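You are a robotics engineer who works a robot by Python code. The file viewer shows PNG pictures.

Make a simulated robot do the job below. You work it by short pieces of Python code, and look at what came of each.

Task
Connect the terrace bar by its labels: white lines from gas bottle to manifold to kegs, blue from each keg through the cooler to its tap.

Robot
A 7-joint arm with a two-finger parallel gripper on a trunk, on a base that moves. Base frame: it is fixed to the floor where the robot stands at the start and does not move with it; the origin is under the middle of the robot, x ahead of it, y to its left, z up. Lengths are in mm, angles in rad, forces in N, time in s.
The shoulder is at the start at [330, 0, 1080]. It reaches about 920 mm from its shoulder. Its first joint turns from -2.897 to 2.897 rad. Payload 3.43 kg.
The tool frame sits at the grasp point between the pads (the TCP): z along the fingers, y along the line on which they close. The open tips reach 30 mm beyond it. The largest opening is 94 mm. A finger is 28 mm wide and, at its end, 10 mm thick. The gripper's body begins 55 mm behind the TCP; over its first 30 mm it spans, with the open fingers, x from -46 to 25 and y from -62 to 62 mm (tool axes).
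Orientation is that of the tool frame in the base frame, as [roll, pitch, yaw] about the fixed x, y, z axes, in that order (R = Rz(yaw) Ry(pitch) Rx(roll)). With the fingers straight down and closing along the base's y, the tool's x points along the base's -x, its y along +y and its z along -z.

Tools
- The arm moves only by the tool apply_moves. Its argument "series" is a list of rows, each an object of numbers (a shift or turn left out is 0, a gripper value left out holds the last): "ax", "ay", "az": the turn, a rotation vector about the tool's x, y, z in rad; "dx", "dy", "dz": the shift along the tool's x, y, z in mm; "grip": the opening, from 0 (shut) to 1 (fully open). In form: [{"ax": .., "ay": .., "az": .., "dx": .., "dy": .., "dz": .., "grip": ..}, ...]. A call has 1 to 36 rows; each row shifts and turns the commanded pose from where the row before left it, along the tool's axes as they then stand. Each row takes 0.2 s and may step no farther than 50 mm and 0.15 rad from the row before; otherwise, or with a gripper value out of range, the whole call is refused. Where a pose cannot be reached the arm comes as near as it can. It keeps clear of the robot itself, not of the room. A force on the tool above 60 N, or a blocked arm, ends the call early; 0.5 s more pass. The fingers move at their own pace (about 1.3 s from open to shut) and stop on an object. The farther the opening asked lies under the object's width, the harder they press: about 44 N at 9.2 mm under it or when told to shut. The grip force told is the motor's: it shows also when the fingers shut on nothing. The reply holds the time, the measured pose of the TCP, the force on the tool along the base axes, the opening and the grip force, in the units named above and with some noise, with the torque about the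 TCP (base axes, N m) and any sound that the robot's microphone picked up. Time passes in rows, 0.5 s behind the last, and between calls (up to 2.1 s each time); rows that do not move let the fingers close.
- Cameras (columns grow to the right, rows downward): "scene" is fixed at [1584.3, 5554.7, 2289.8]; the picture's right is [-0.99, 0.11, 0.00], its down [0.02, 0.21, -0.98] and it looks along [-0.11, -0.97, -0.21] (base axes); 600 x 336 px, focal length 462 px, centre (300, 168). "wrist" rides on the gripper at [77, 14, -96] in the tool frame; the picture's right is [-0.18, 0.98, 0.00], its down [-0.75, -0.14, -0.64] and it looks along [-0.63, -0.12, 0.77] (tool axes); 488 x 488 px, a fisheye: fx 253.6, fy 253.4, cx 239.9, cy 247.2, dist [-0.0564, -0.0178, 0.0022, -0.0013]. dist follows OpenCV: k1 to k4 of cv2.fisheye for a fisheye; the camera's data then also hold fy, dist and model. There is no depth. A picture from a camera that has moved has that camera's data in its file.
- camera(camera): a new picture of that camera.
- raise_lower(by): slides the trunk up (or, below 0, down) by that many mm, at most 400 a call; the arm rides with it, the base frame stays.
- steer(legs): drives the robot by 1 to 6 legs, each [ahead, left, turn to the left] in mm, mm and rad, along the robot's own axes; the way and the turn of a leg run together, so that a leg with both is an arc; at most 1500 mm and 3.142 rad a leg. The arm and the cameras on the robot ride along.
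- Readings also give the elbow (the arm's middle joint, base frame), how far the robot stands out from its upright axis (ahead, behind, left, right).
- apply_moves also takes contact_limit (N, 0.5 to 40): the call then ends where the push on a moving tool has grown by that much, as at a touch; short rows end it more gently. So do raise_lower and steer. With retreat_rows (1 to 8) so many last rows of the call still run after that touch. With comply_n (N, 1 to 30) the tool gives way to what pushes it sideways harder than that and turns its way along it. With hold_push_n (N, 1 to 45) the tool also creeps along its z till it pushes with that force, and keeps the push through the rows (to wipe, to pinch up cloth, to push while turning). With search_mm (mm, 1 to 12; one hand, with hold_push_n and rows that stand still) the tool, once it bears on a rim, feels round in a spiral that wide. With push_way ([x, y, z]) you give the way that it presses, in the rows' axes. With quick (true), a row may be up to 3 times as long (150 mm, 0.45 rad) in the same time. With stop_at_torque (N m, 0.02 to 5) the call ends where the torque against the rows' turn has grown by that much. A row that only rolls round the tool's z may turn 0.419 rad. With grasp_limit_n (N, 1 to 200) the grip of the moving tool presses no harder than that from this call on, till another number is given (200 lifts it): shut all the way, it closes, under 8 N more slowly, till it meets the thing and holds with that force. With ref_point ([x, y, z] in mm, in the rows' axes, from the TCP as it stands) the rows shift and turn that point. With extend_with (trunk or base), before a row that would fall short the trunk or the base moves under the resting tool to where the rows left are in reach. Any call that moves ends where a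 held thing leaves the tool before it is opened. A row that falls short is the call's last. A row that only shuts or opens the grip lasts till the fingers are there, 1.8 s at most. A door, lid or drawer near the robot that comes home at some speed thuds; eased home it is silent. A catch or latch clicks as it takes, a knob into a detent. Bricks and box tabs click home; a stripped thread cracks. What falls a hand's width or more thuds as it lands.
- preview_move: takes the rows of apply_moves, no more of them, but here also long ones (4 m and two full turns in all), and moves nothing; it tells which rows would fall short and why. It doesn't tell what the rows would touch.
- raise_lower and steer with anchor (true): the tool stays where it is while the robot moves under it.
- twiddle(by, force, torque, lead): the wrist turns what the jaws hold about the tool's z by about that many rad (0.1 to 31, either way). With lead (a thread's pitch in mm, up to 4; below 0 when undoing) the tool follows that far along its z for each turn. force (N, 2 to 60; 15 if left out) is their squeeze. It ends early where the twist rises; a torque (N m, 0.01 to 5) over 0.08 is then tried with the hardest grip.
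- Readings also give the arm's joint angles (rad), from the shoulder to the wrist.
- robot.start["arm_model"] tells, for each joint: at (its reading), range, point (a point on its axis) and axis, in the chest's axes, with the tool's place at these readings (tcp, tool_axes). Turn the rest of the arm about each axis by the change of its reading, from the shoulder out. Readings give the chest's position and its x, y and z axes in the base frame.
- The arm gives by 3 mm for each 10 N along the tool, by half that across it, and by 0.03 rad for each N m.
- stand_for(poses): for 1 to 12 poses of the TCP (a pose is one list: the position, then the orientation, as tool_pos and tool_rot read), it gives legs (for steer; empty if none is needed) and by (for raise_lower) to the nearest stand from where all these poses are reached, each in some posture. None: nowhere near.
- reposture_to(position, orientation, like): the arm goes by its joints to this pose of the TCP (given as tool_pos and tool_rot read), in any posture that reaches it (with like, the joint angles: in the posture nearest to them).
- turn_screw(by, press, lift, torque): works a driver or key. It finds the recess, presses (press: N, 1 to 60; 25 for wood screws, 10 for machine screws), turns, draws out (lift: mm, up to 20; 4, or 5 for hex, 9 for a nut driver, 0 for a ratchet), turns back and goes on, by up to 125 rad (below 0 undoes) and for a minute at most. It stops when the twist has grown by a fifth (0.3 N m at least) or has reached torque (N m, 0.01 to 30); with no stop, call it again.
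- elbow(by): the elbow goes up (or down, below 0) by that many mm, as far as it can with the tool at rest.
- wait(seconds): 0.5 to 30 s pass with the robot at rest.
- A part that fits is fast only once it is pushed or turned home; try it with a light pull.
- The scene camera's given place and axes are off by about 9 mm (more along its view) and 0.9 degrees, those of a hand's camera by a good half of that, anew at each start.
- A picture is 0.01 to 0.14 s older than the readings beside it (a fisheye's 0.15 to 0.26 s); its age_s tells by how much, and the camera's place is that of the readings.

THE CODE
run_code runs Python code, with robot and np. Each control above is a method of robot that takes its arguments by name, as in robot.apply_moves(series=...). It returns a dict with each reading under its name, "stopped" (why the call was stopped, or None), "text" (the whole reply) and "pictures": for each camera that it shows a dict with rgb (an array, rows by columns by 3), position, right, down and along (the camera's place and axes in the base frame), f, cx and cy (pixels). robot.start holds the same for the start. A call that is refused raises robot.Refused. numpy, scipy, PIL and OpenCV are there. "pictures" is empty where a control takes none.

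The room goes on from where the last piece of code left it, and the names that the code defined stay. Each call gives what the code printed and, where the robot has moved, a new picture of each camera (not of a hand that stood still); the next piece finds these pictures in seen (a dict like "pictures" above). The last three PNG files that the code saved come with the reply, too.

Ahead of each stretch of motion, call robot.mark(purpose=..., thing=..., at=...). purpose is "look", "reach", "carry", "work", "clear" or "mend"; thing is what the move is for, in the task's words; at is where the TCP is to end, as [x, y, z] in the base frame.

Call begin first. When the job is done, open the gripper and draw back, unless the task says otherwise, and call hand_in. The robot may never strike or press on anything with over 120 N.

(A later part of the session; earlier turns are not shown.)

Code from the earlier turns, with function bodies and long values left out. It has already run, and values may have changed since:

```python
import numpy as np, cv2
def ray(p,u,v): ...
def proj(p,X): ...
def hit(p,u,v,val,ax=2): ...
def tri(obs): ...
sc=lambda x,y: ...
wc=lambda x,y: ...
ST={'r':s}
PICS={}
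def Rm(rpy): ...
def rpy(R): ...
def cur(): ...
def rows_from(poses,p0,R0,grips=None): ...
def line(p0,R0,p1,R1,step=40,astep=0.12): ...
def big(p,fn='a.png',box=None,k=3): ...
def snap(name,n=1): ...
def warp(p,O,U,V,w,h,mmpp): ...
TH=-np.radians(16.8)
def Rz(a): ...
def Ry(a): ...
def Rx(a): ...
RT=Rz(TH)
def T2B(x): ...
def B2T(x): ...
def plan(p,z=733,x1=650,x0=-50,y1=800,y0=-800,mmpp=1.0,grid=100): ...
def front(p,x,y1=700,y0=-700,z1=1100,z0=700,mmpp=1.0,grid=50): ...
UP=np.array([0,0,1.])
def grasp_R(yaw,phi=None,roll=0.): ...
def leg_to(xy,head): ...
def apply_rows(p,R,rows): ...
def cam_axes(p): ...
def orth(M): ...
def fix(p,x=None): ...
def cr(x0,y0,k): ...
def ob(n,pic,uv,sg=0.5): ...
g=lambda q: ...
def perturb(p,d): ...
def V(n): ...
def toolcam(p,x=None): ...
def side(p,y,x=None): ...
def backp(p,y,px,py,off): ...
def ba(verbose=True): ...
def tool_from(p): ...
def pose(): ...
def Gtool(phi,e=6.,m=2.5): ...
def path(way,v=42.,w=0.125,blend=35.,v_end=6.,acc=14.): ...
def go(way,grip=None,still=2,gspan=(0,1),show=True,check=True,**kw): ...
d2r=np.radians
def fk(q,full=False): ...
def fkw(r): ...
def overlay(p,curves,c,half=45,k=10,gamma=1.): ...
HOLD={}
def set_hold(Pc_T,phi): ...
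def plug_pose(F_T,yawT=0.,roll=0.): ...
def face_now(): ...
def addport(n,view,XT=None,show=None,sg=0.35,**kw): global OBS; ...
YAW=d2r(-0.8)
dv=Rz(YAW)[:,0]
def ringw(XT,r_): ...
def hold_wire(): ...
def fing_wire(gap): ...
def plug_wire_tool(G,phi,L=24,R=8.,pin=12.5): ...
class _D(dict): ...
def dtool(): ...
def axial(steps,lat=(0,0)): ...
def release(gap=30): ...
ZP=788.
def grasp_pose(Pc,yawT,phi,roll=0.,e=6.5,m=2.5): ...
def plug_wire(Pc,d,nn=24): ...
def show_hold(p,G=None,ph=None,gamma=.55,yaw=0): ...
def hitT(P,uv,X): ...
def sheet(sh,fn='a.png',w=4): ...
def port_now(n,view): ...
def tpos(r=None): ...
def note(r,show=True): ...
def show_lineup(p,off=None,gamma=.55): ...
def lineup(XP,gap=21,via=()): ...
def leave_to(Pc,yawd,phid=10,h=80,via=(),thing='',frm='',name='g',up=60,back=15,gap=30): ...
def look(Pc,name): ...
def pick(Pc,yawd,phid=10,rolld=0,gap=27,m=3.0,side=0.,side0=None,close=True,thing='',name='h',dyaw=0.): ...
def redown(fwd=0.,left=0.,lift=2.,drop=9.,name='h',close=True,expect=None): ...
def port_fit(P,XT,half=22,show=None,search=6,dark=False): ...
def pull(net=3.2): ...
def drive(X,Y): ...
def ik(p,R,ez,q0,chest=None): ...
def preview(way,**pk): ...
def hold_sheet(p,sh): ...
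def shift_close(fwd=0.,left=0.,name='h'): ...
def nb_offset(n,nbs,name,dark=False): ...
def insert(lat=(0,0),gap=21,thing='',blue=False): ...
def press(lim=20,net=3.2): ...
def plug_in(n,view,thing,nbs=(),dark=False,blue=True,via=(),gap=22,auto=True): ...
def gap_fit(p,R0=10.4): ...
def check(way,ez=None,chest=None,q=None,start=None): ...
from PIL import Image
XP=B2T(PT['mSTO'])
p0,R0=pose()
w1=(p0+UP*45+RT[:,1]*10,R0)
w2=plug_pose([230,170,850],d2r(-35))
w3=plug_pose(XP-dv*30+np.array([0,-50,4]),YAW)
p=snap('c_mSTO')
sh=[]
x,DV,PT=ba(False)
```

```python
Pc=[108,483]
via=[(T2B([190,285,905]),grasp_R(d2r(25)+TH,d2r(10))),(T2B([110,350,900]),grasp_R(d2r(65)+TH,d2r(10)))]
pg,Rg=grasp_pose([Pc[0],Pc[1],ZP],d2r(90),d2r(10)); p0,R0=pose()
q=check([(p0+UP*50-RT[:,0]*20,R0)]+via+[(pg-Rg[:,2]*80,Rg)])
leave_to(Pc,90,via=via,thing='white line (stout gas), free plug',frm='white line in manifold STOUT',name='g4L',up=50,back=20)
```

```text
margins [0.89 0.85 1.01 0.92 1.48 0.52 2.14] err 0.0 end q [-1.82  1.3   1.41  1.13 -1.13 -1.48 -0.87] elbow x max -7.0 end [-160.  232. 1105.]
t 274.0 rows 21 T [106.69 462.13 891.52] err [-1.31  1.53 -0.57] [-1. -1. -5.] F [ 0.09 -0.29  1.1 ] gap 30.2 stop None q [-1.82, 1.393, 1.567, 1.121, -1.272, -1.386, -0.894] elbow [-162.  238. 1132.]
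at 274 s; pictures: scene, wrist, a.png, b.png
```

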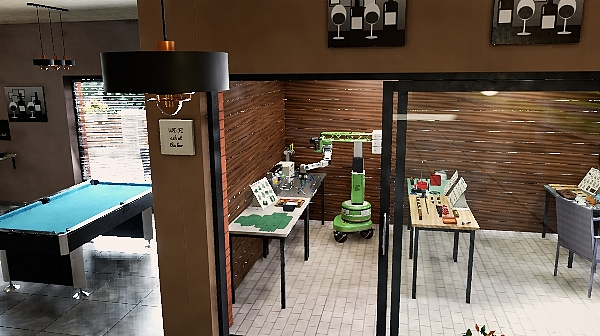

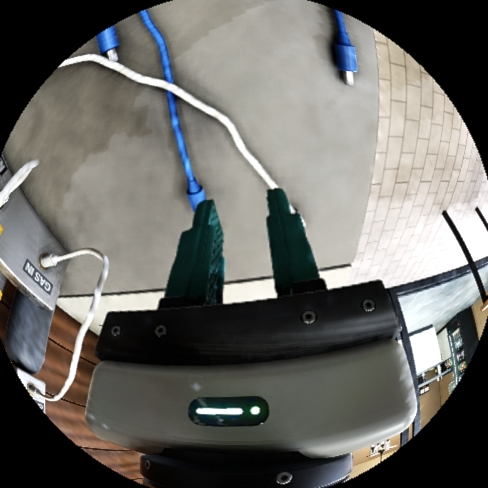

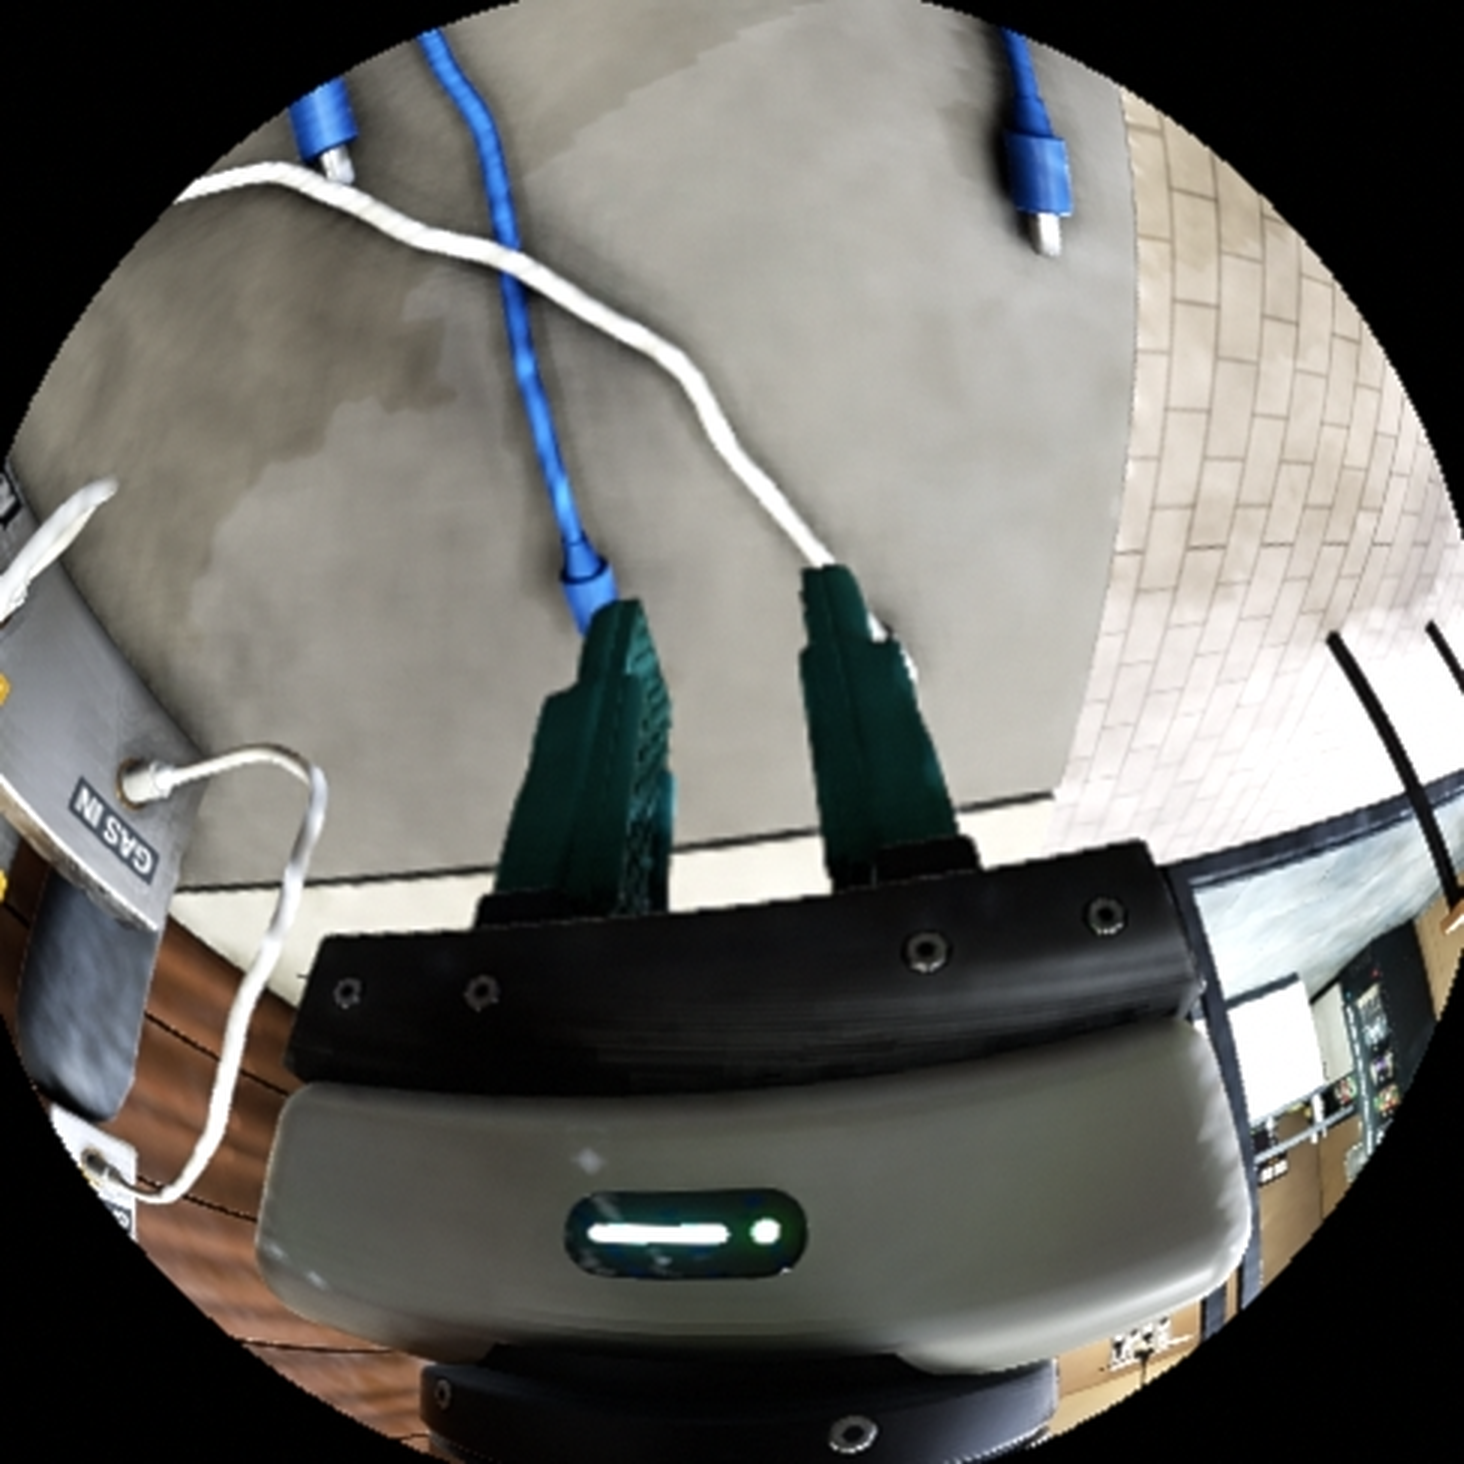

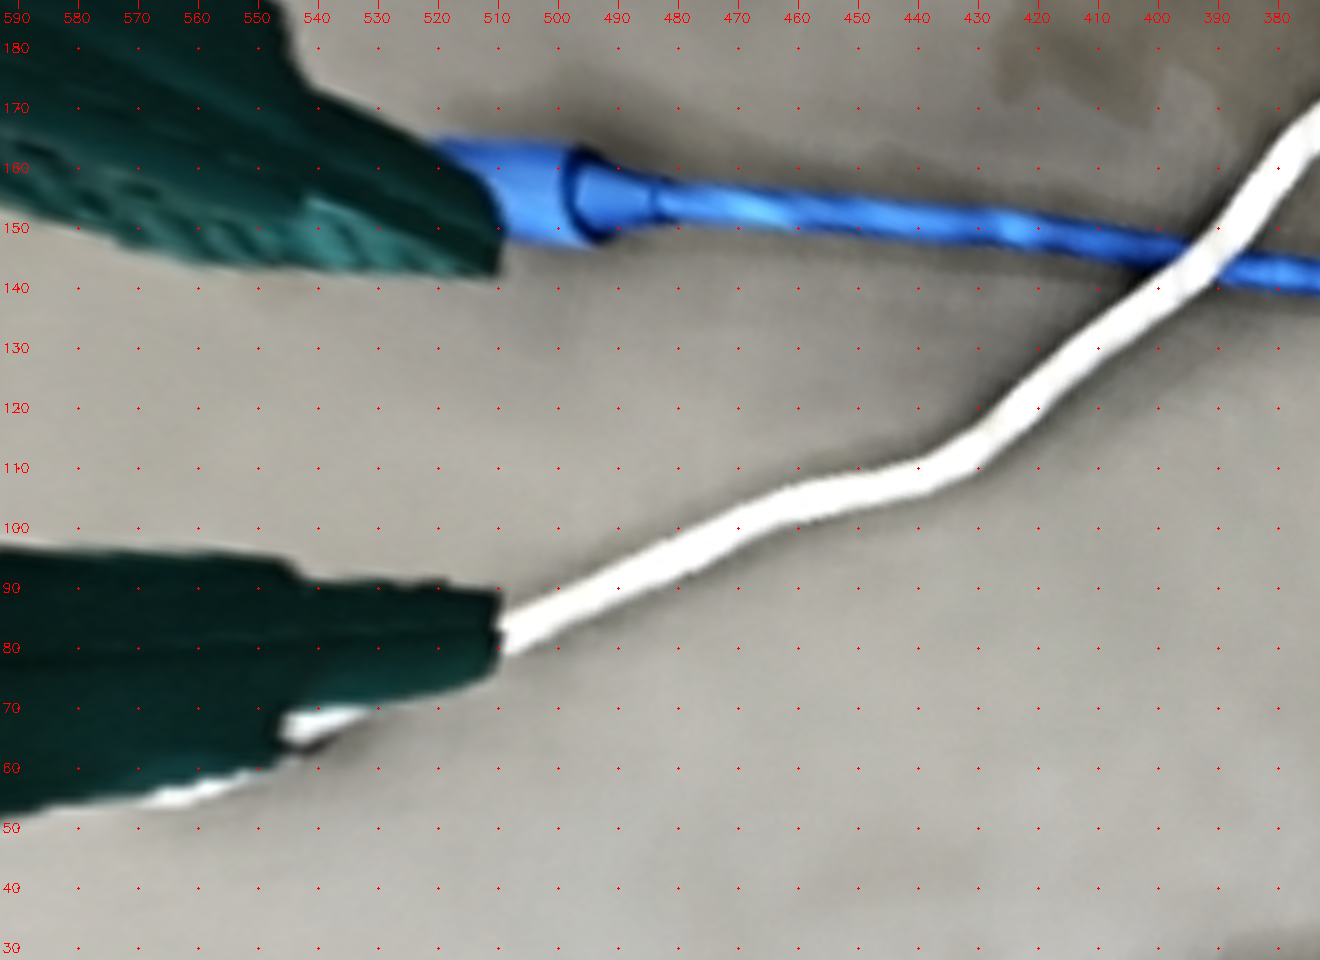

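```python
Pc=[65,553]; pg,Rg=grasp_pose([Pc[0],Pc[1],ZP],d2r(108),d2r(10))
robot.mark(purpose='reach',thing='white line (stout gas), free plug',at=list(pg))
way=[(pg-Rg[:,2]*50,Rg)]; check(way)
r=go(way,still=4); look(Pc,'g4L2')
```

```text
margins [1.06 0.77 0.94 0.6  1.49 0.63 2.09] err 0.0 end q [-1.68  1.4   1.62  0.64 -1.37 -1.29 -0.89] elbow x max -109.0 end [-109.  242. 1132.]
t 275.9 rows 9 T [ 70.63 536.7  862.03] err [ 0.32  0.05 -0.51] [-0.  0.  0.] F [ 1.12  0.44 -0.2 ] gap 30.2 stop None q [-1.679, 1.354, 1.494, 0.649, -1.243, -1.335, -0.888] elbow [-107.  240. 1120.]
at 276 s; pictures: scene, wrist, a.png, b.png
```

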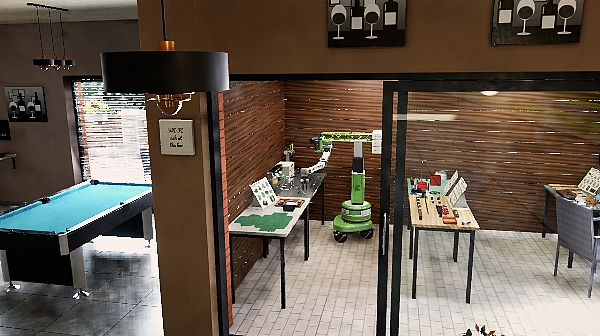

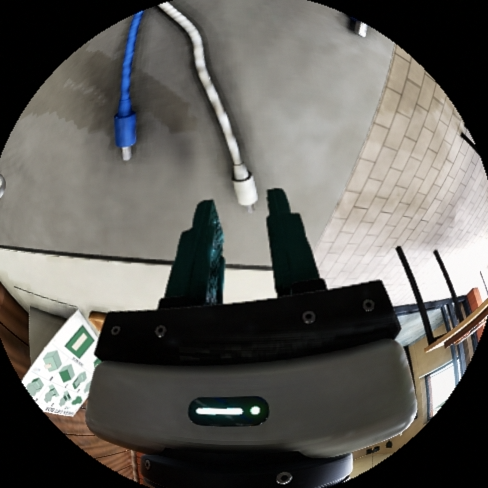

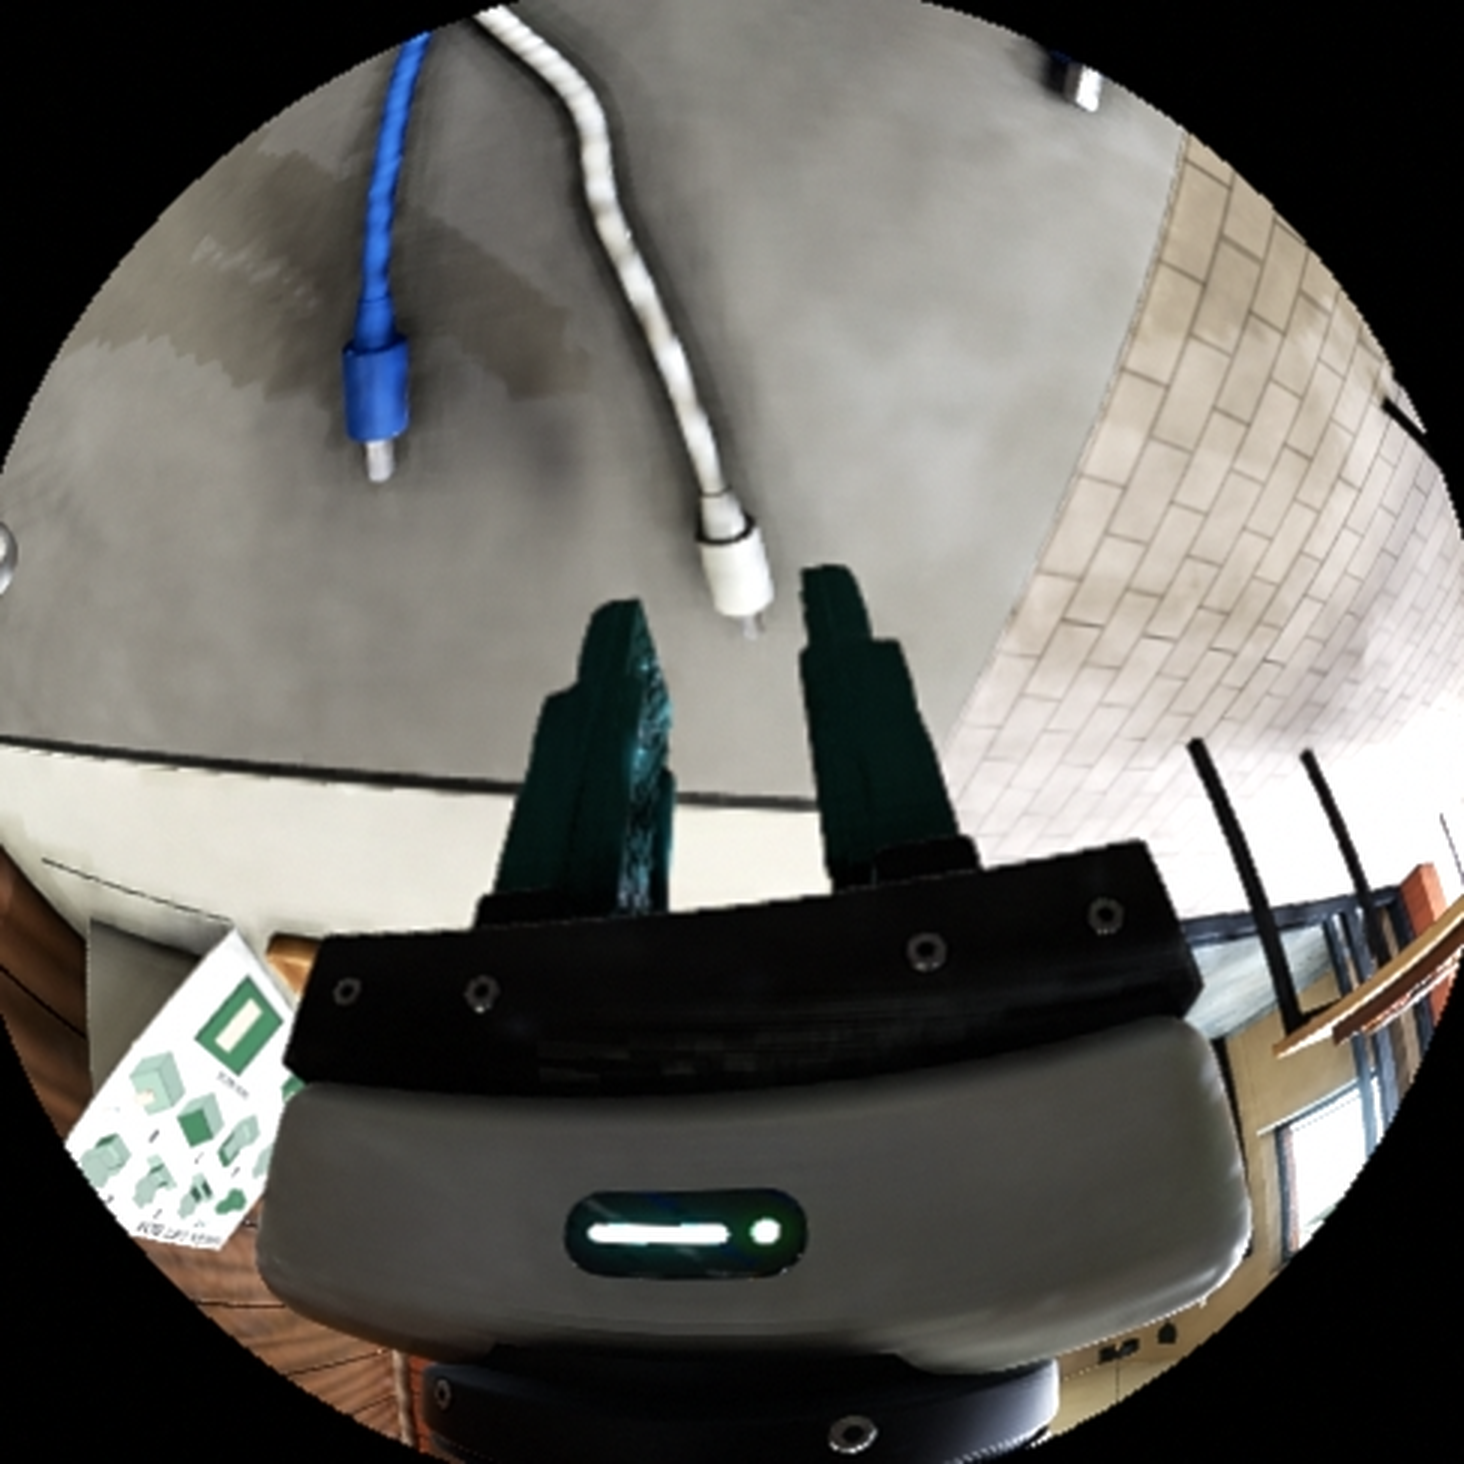

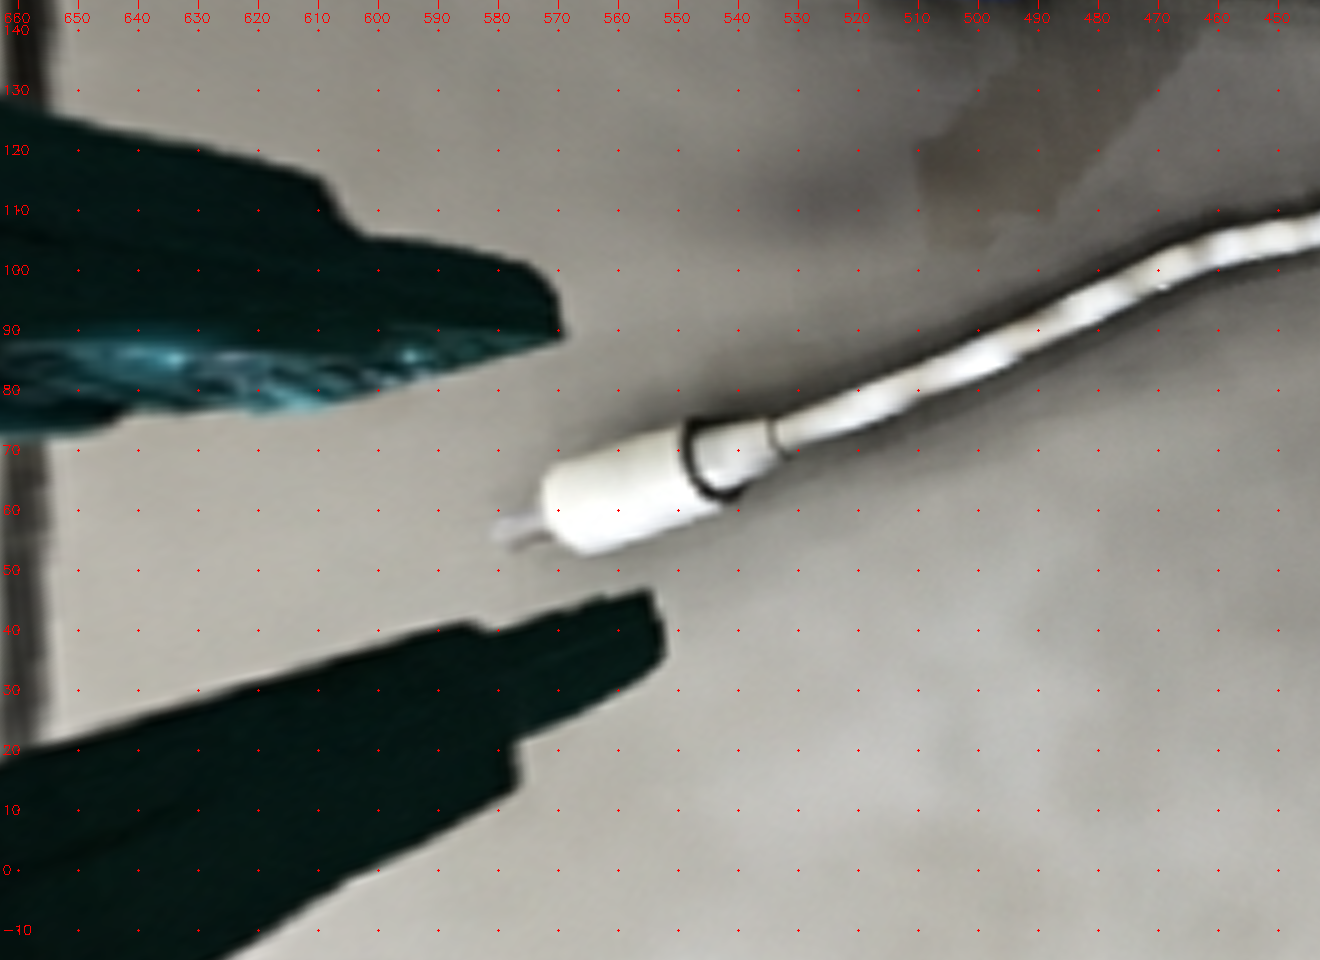

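```python
pg,Rg=grasp_pose([64,556.5,ZP],d2r(109),d2r(10),e=7.3,m=4.5)
print(preview([(pg-UP*4,Rg)])); q=check([(pg-UP*4,Rg)])
XP=B2T(PT['stoGAS'])
print(check([(pg+UP*60,Rg),plug_pose([150,330,930],d2r(50)),plug_pose([330,250,1005],d2r(5)),plug_pose(XP+dv*5,YAW)]))
print(ST['r']['text'])
```

```text
(4, 'every row is in reach')
margins [1.2  0.75 0.38 0.36 0.89 0.72 2.13] err 0.0 end q [-1.54  1.42  2.19  0.39 -1.97 -1.07 -0.77] elbow x max -66.0 end [ -66.  236. 1120.]
margins [0.91 0.82 1.1  0.6  1.58 0.14 2.14] err 0.0 end q [-0.87  1.26  0.21  0.75 -0.34 -1.86  0.68] elbow x max 133.0 end [ 133.  147. 1120.]
[-0.87  1.26  0.21  0.75 -0.34 -1.86  0.68]
clock: 275.9
tool_pos: [982.8, 132.8, 862.2]
tool_rot: [3.141, 0.172, -1.55]
ft_force: [1.2, 0.1, -0.2]
mean force: [-0.17, 0.12, -0.02]
torque: [-0.01, -0.03, 0.04]
finger_gap: 30.2
gripper_force: 0.0
joint angles: [-1.679, 1.354, 1.494, 0.649, -1.243, -1.335, -0.888]
elbow: [727.0, -98.9, 1119.8]
joints allow a turn about the tool's z of: [3.84, -2.094]
trunk travel left (down, up): [-393.0, 217.0]
robot x, y, heading: [304.3, -354.5, -0.3]
stands out: [571.0, 450.0, 707.0, 341.0]
chest position: [618.5, -448.3, 1197.9]
chest axes: [[0.956, -0.2933, -0.0001], [0.2933, 0.956, -0.0002], [0.0002, 0.0002, 1.0]]
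at 276 s; pictures: scene, wrist
```

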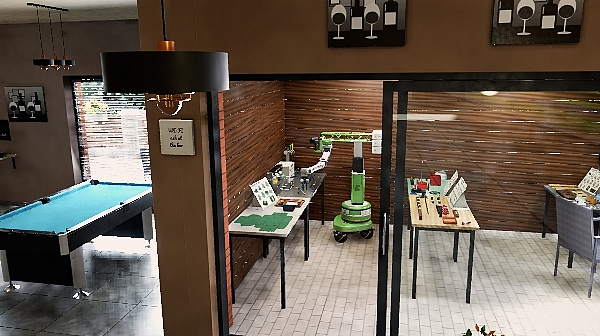

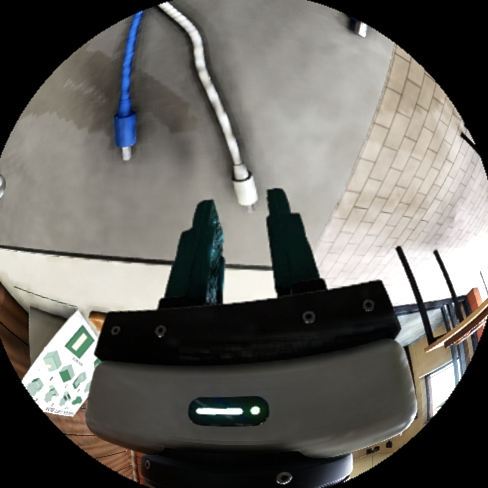

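```python
pick([64,556.5],109,phid=10,gap=30,m=4.5,thing='white line (stout gas), free plug',name='h4L'); print(ST['r']['joint angles'],B2T(ST['r']['chest position']))
```

```text
>> ['stopped in row 12']
touch True off plan [-0.27 -0.12  0.03] F [-0.62 -0.71  1.4 ]
t 280.8 T [ 70.   546.25 812.9 ] F [0.57 1.22 1.9 ] gap 13.6 44.3 []
[-1.585, 1.288, 1.456, 0.433, -1.215, -1.234, -0.796] [-109.91 -125.53 1197.9 ]
at 281 s; pictures: scene, wrist, a.png
```

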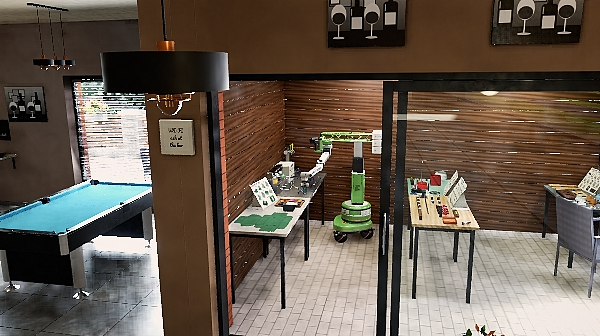

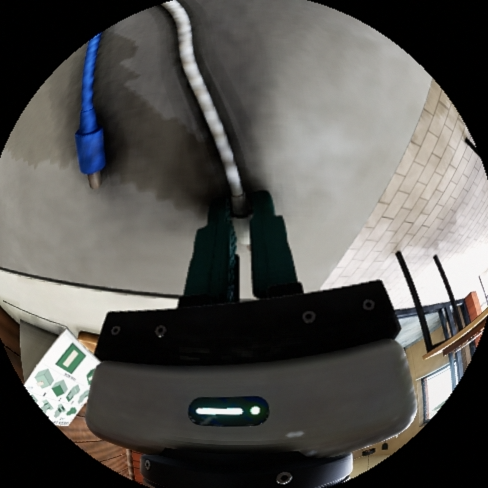

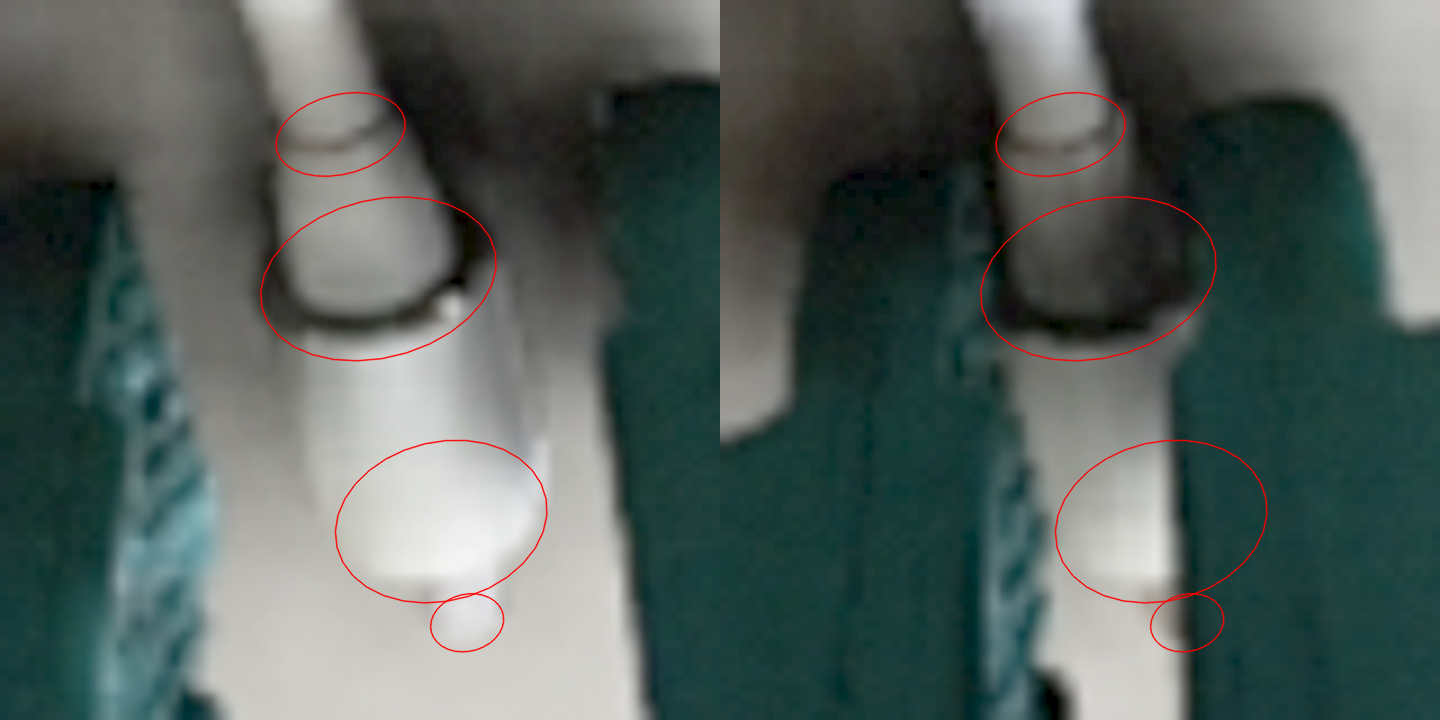

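```python
HOLD.update(G=Gtool(d2r(10),7,2.9),phi=d2r(10),light=False)
XP=B2T(PT['stoGAS']); p0,R0=pose()
way=[(p0+UP*55-RT[:,1]*25,R0),plug_pose([105,400,930],d2r(70)),plug_pose([250,265,1000],d2r(22)),plug_pose(XP-dv*30+np.array([0,-50,4]),YAW)]
check(way); print(preview(way+[plug_pose(XP-dv*22,YAW),plug_pose(XP+dv*6,YAW)]))
robot.mark(purpose='carry',thing='white line to stout keg GAS',at=list(plug_pose(XP,YAW)[0]))
r=go(way,still=4,blend=45)
p=snap('c_stoGAS'); sh=[]
for n in('stoGAS','cidGAS','lagOUT'): addport(n,'c_stoGAS',show=sh,dark=True); print(B2T(PT[n]))
hold_sheet(p,sh); big(p,'b.png')
```

```text
margins [0.9  0.88 1.19 0.51 1.65 0.11 2.07] err 0.0 end q [-1.1   1.22  0.71  1.08 -0.84 -1.9   0.36] elbow x max 77.0 end [  77.  181. 1099.]
(23, 'every row is in reach')
t 286.2 rows 25 T [ 406.01  255.15 1031.06] err [-0.99 -0.88 -0.38] [-7.  2.  6.] F [ 0.02  0.63 -0.1 ] gap 13.7 stop None q [-1.215, 1.417, 1.168, 1.042, -1.274, -1.665, 0.243] elbow [  52.  209. 1159.]
stoGAS c_stoGAS [ 457.91  304.62 1002.01] r 10.41 score 0.824
[ 457.91  305.31 1002.63]
cidGAS c_stoGAS [ 455.62  150.05 1002.41] r 10.39 score 0.799
[ 455.62  151.05 1003.27]
lagOUT c_stoGAS [ 458.97  405.72 1001.99] r 10.27 score 0.456
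[ 458.97  406.82 1002.63]
at 286 s; pictures: scene, wrist, a.png, b.png
```

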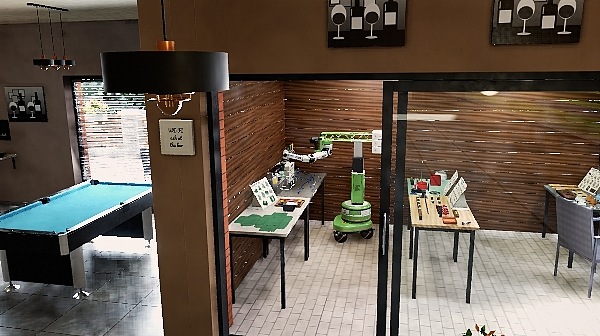

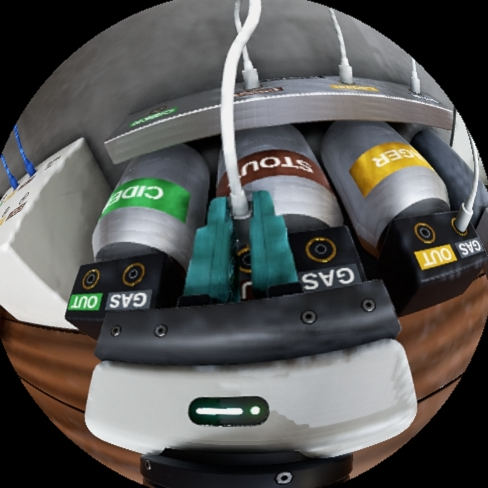

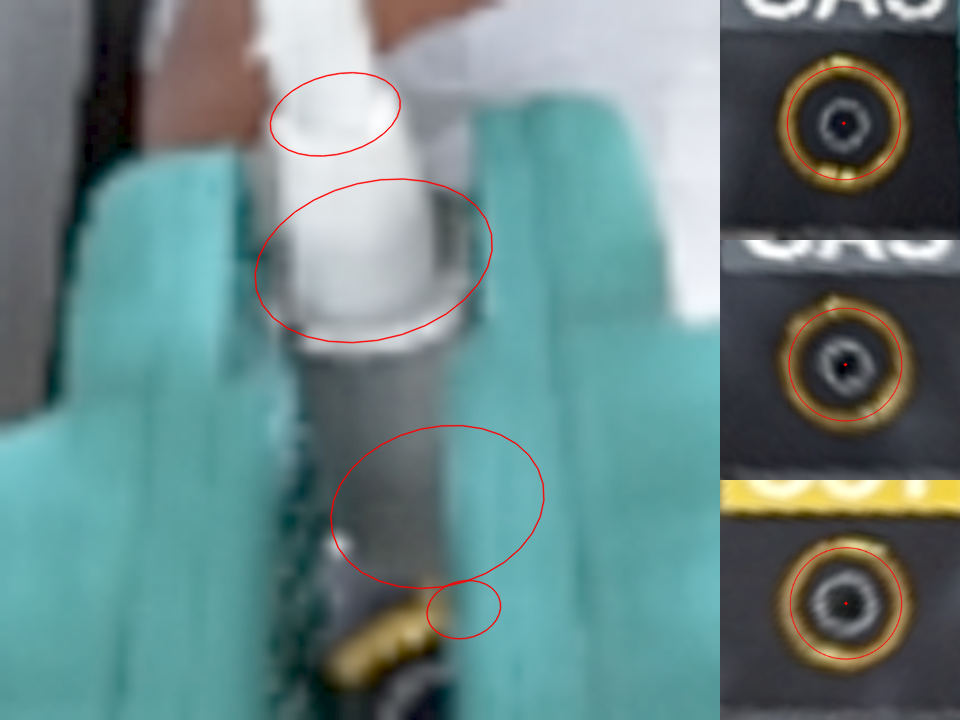

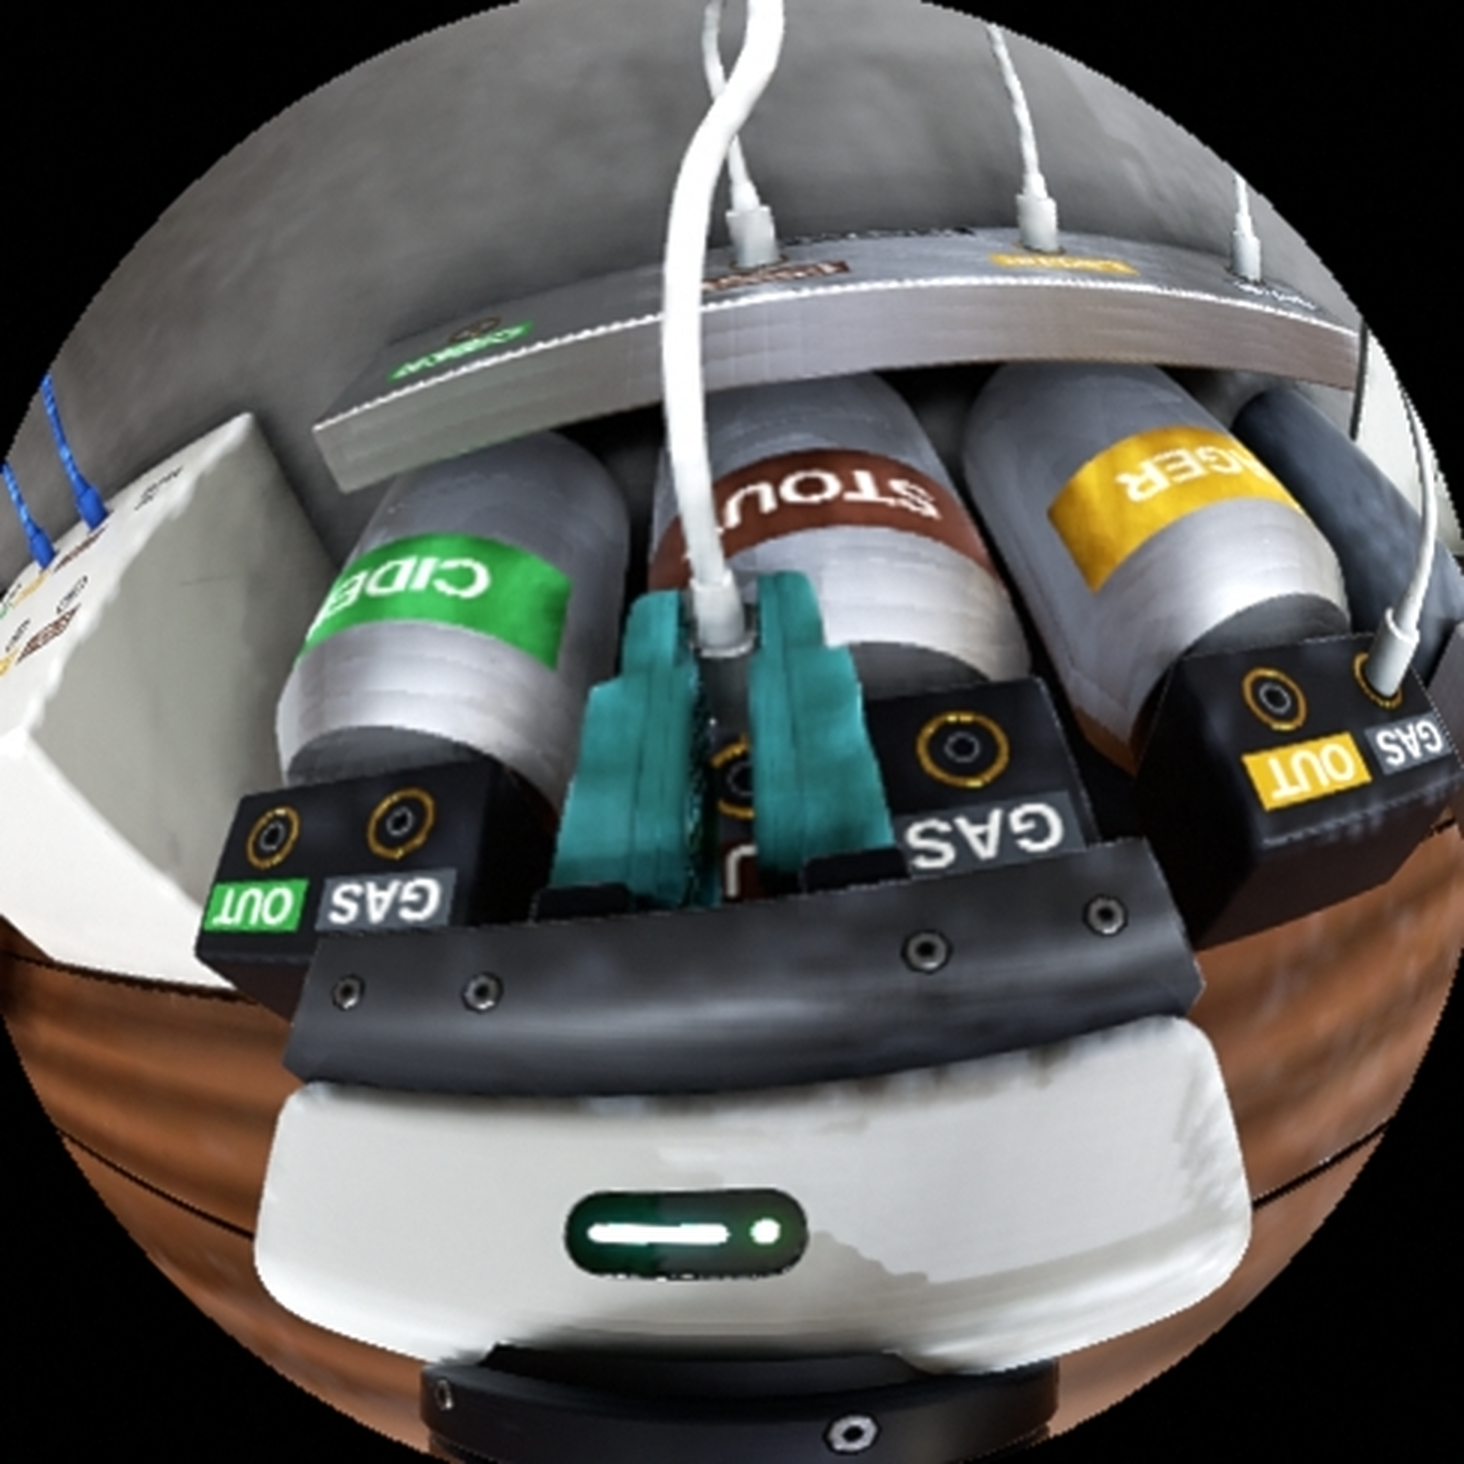

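```python
x,DV,PT=ba(False)
plug_in('stoGAS','c_stoGAS','white line into stout keg GAS',nbs=['lagOUT','cidGAS'],dark=True,blue=False)
```

```text
cost 76.4 x [-0.0101, -0.0094, 0.0067, -0.3961, -1.4122, -6.6291] zp [789.41  13.5   29.08] fing [ 1.2  0.5  0.5 -1.   0.9 -0.5  1.2  0.3 -1.5  0.7 -1.6 -1. ]
[ 457.75  304.58 1002.11]
t 287.9 rows 8 T [ 416.58  306.04 1030.42] err [1.73 0.86 2.  ] [-0. -6. -1.] F [ 0.   0.  -0.3] gap 13.6 stop None q [-1.134, 1.412, 1.019, 0.801, -1.133, -1.672, 0.447] elbow [  75.  196. 1161.]
offset left,up [ 0.25 -3.25]
lagOUT i_stoGAS [ 459.19  407.49 1001.83] r 10.42 score 0.489
cidGAS i_stoGAS [ 455.51  151.97 1003.3 ] r 10.28 score 0.736
by neighbours: left 0.76 up -1.99 farther -1.74
use [ 0.5  -2.62]
t 289.6 T [ 430.08  304.71 1029.  ] F [-6.98 -0.75 -1.  ] gap 13.6 44.4 []
advance 13.5
t 291.8 T [ 436.28  306.69 1029.6 ] F [-5.54 -2.4   0.4 ] gap 13.6 43.7 ['heard: snap', 'stopped in row 9:']
advance [19.7  1.6 -0.1]
t 293.8 T [ 435.86  306.35 1029.2 ] F [ 2.74  0.62 -1.2 ] gap 13.6 44.0 ['stopped in row 7:']
pull 8.0 moved -0.4
OK
at 294 s; pictures: scene, wrist, a.png, b.png
```

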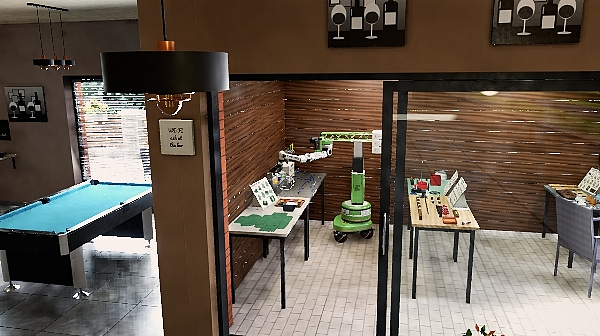

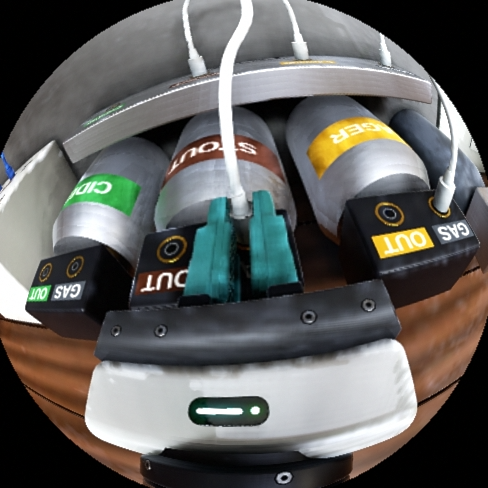

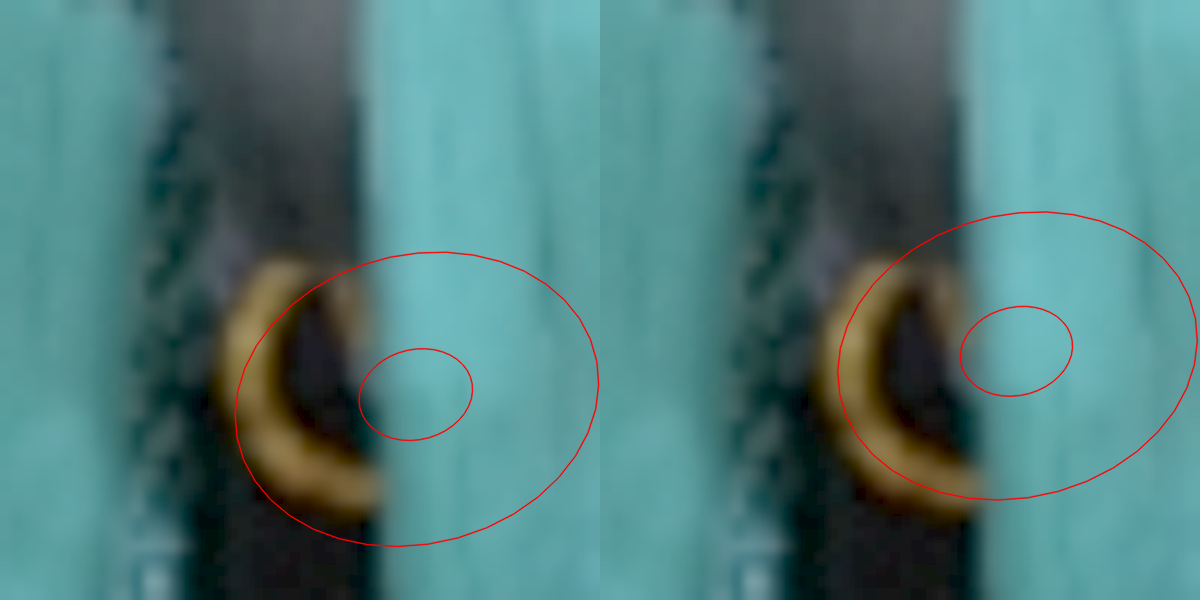

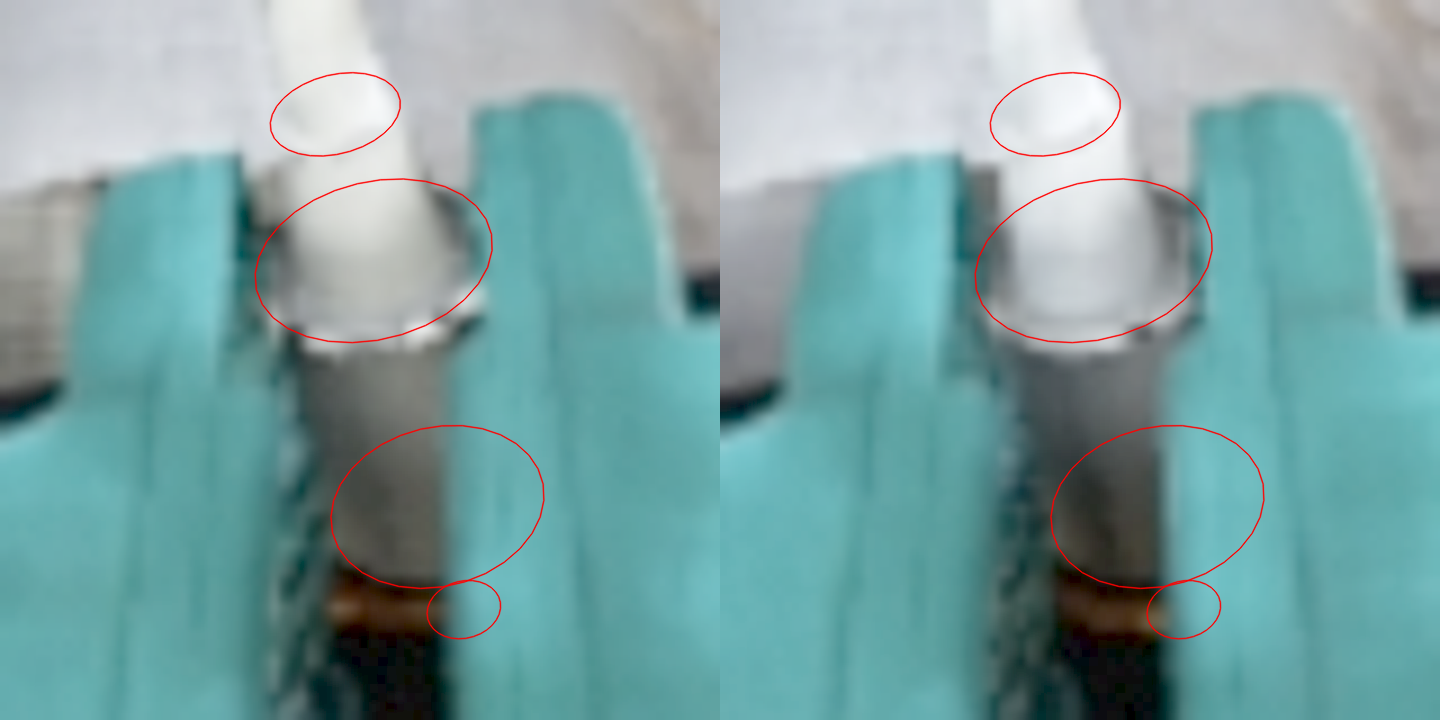

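```python
print(list(PICS.keys()))
ims=[]
for k in PICS:
    if k.startswith('c_t') or k.startswith('c_cb'): ims.append(PICS[k]['rgb']); print(k,B2T(tool_from(PICS[k])[0]))
if ims: Image.fromarray(np.hstack(ims)).save('a.png')
```

```text
['start', 'v1', 'v2', 'v2b', 'v3', 'g10L', 'g10Lb', 'h10L', 'c10L', 'i10L', 'j10L', 'k10L', 'l10L', 'g10R', 'n10R', 'n10Rb', 'h10R', 'c10R', 'i', 'k', 'g8L', 'h8L_open', 'h8L', 'c8L', 'g8R', 'h8R_open', 'h8R', 'c8R', 'home', 'pulled', 'v4', 'g7R', 'h7R_open', 'h7R', 'c7R', 'i7R', 'm', 'm2', 'm3', 'm4', 'g7L', 'h7L_open', 'h7L', 'c7L', 'i7L', 'g9R', 'h9R_open', 'h9R', 'c9R', 'i_tSTO', 'g9L', 'h9L_open', 'h9L', 'c9L', 'i_cbSTO', 'v5', 'g4R', 'h4R_open', 'h4R', 'c_mSTO', 'i_mSTO', 'g4L', 'g4L2', 'h4L_open', 'h4L', 'c_stoGAS', 'i_stoGAS']
at 294 s; pictures: none, as the robot has not moved
```

```python
def front(p,X=372,y1=50,y0=-650,z0=770,z1=1300,mmpp=0.6):
    w=int((y1-y0)/mmpp);h=int((z1-z0)/mmpp)
    im=warp(fix(p),T2B([X,y1,z1]),-RT[:,1],-UP,w,h,mmpp).copy()
    for y in np.arange(np.ceil(y0/50)*50,y1+1,50):
        u=int((y1-y)/mmpp); cv2.putText(im,str(int(y)),(u-15,15),0,0.45,(255,0,0),1)
        for z in np.arange(np.ceil(z0/50)*50,z1,50):
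            v=int((z1-z)/mmpp); cv2.circle(im,(u,v),2,(255,0,0),-1); cv2.putText(im,str(int(z)),(2,v+4),0,0.45,(255,0,0),1)
    return im
for k in ('v4','v5','c9R','c7L'): print(k,B2T(tool_from(PICS[k])[0]))
Image.fromarray(front(PICS['v4'])).save('a.png'); Image.fromarray(front(PICS['c9R'],z1=1100)).save('b.png')
r=ST['r']; Ch=orth(np.array(r['chest axes']).T); c=np.array(r['chest position'])
for ph in (10,23):
    HOLD.update(G=Gtool(d2r(ph),7,3),phi=d2r(ph)); tg=plug_pose(B2T(PT['tCID']),YAW)
    q,e,el=ik(*tg,-80,np.array([-0.49,1.26,1.52,2.0,-1.32,-1.68,0.5])); print(ph,q,e); print(np.array([B2T(c+Ch@x_) for x_ in fk(q,True)[2]]).round(0))
```

```text
v4 [ 259.61  -89.3  1075.45]
v5 [  99.37 -322.23  961.99]
c9R [ 318.89 -397.89  855.56]
c7L [ 312.7  -102.98  857.95]
10 [-0.27  1.37  1.71  1.52 -1.2  -1.38 -1.3 ] 5.4569682106375694e-12
[[-111. -124. 1301.]
 [-111. -124. 1201.]
 [  -5.  -96. 1178.]
 [ 249.  -67. 1121.]
 [ 313. -155. 1098.]
 [ 314. -384. 1056.]
 [ 326. -384.  987.]]
23 [-0.28  1.37  1.73  1.7  -0.94 -1.4  -1.5 ] 2.2737367544323206e-13
[[-111. -124. 1301.]
 [-111. -124. 1201.]
 [  -6.  -95. 1179.]
 [ 248.  -62. 1121.]
 [ 297. -160. 1098.]
 [ 264. -384. 1044.]
 [ 291. -384.  979.]]
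at 294 s; pictures: a.png, b.png
```

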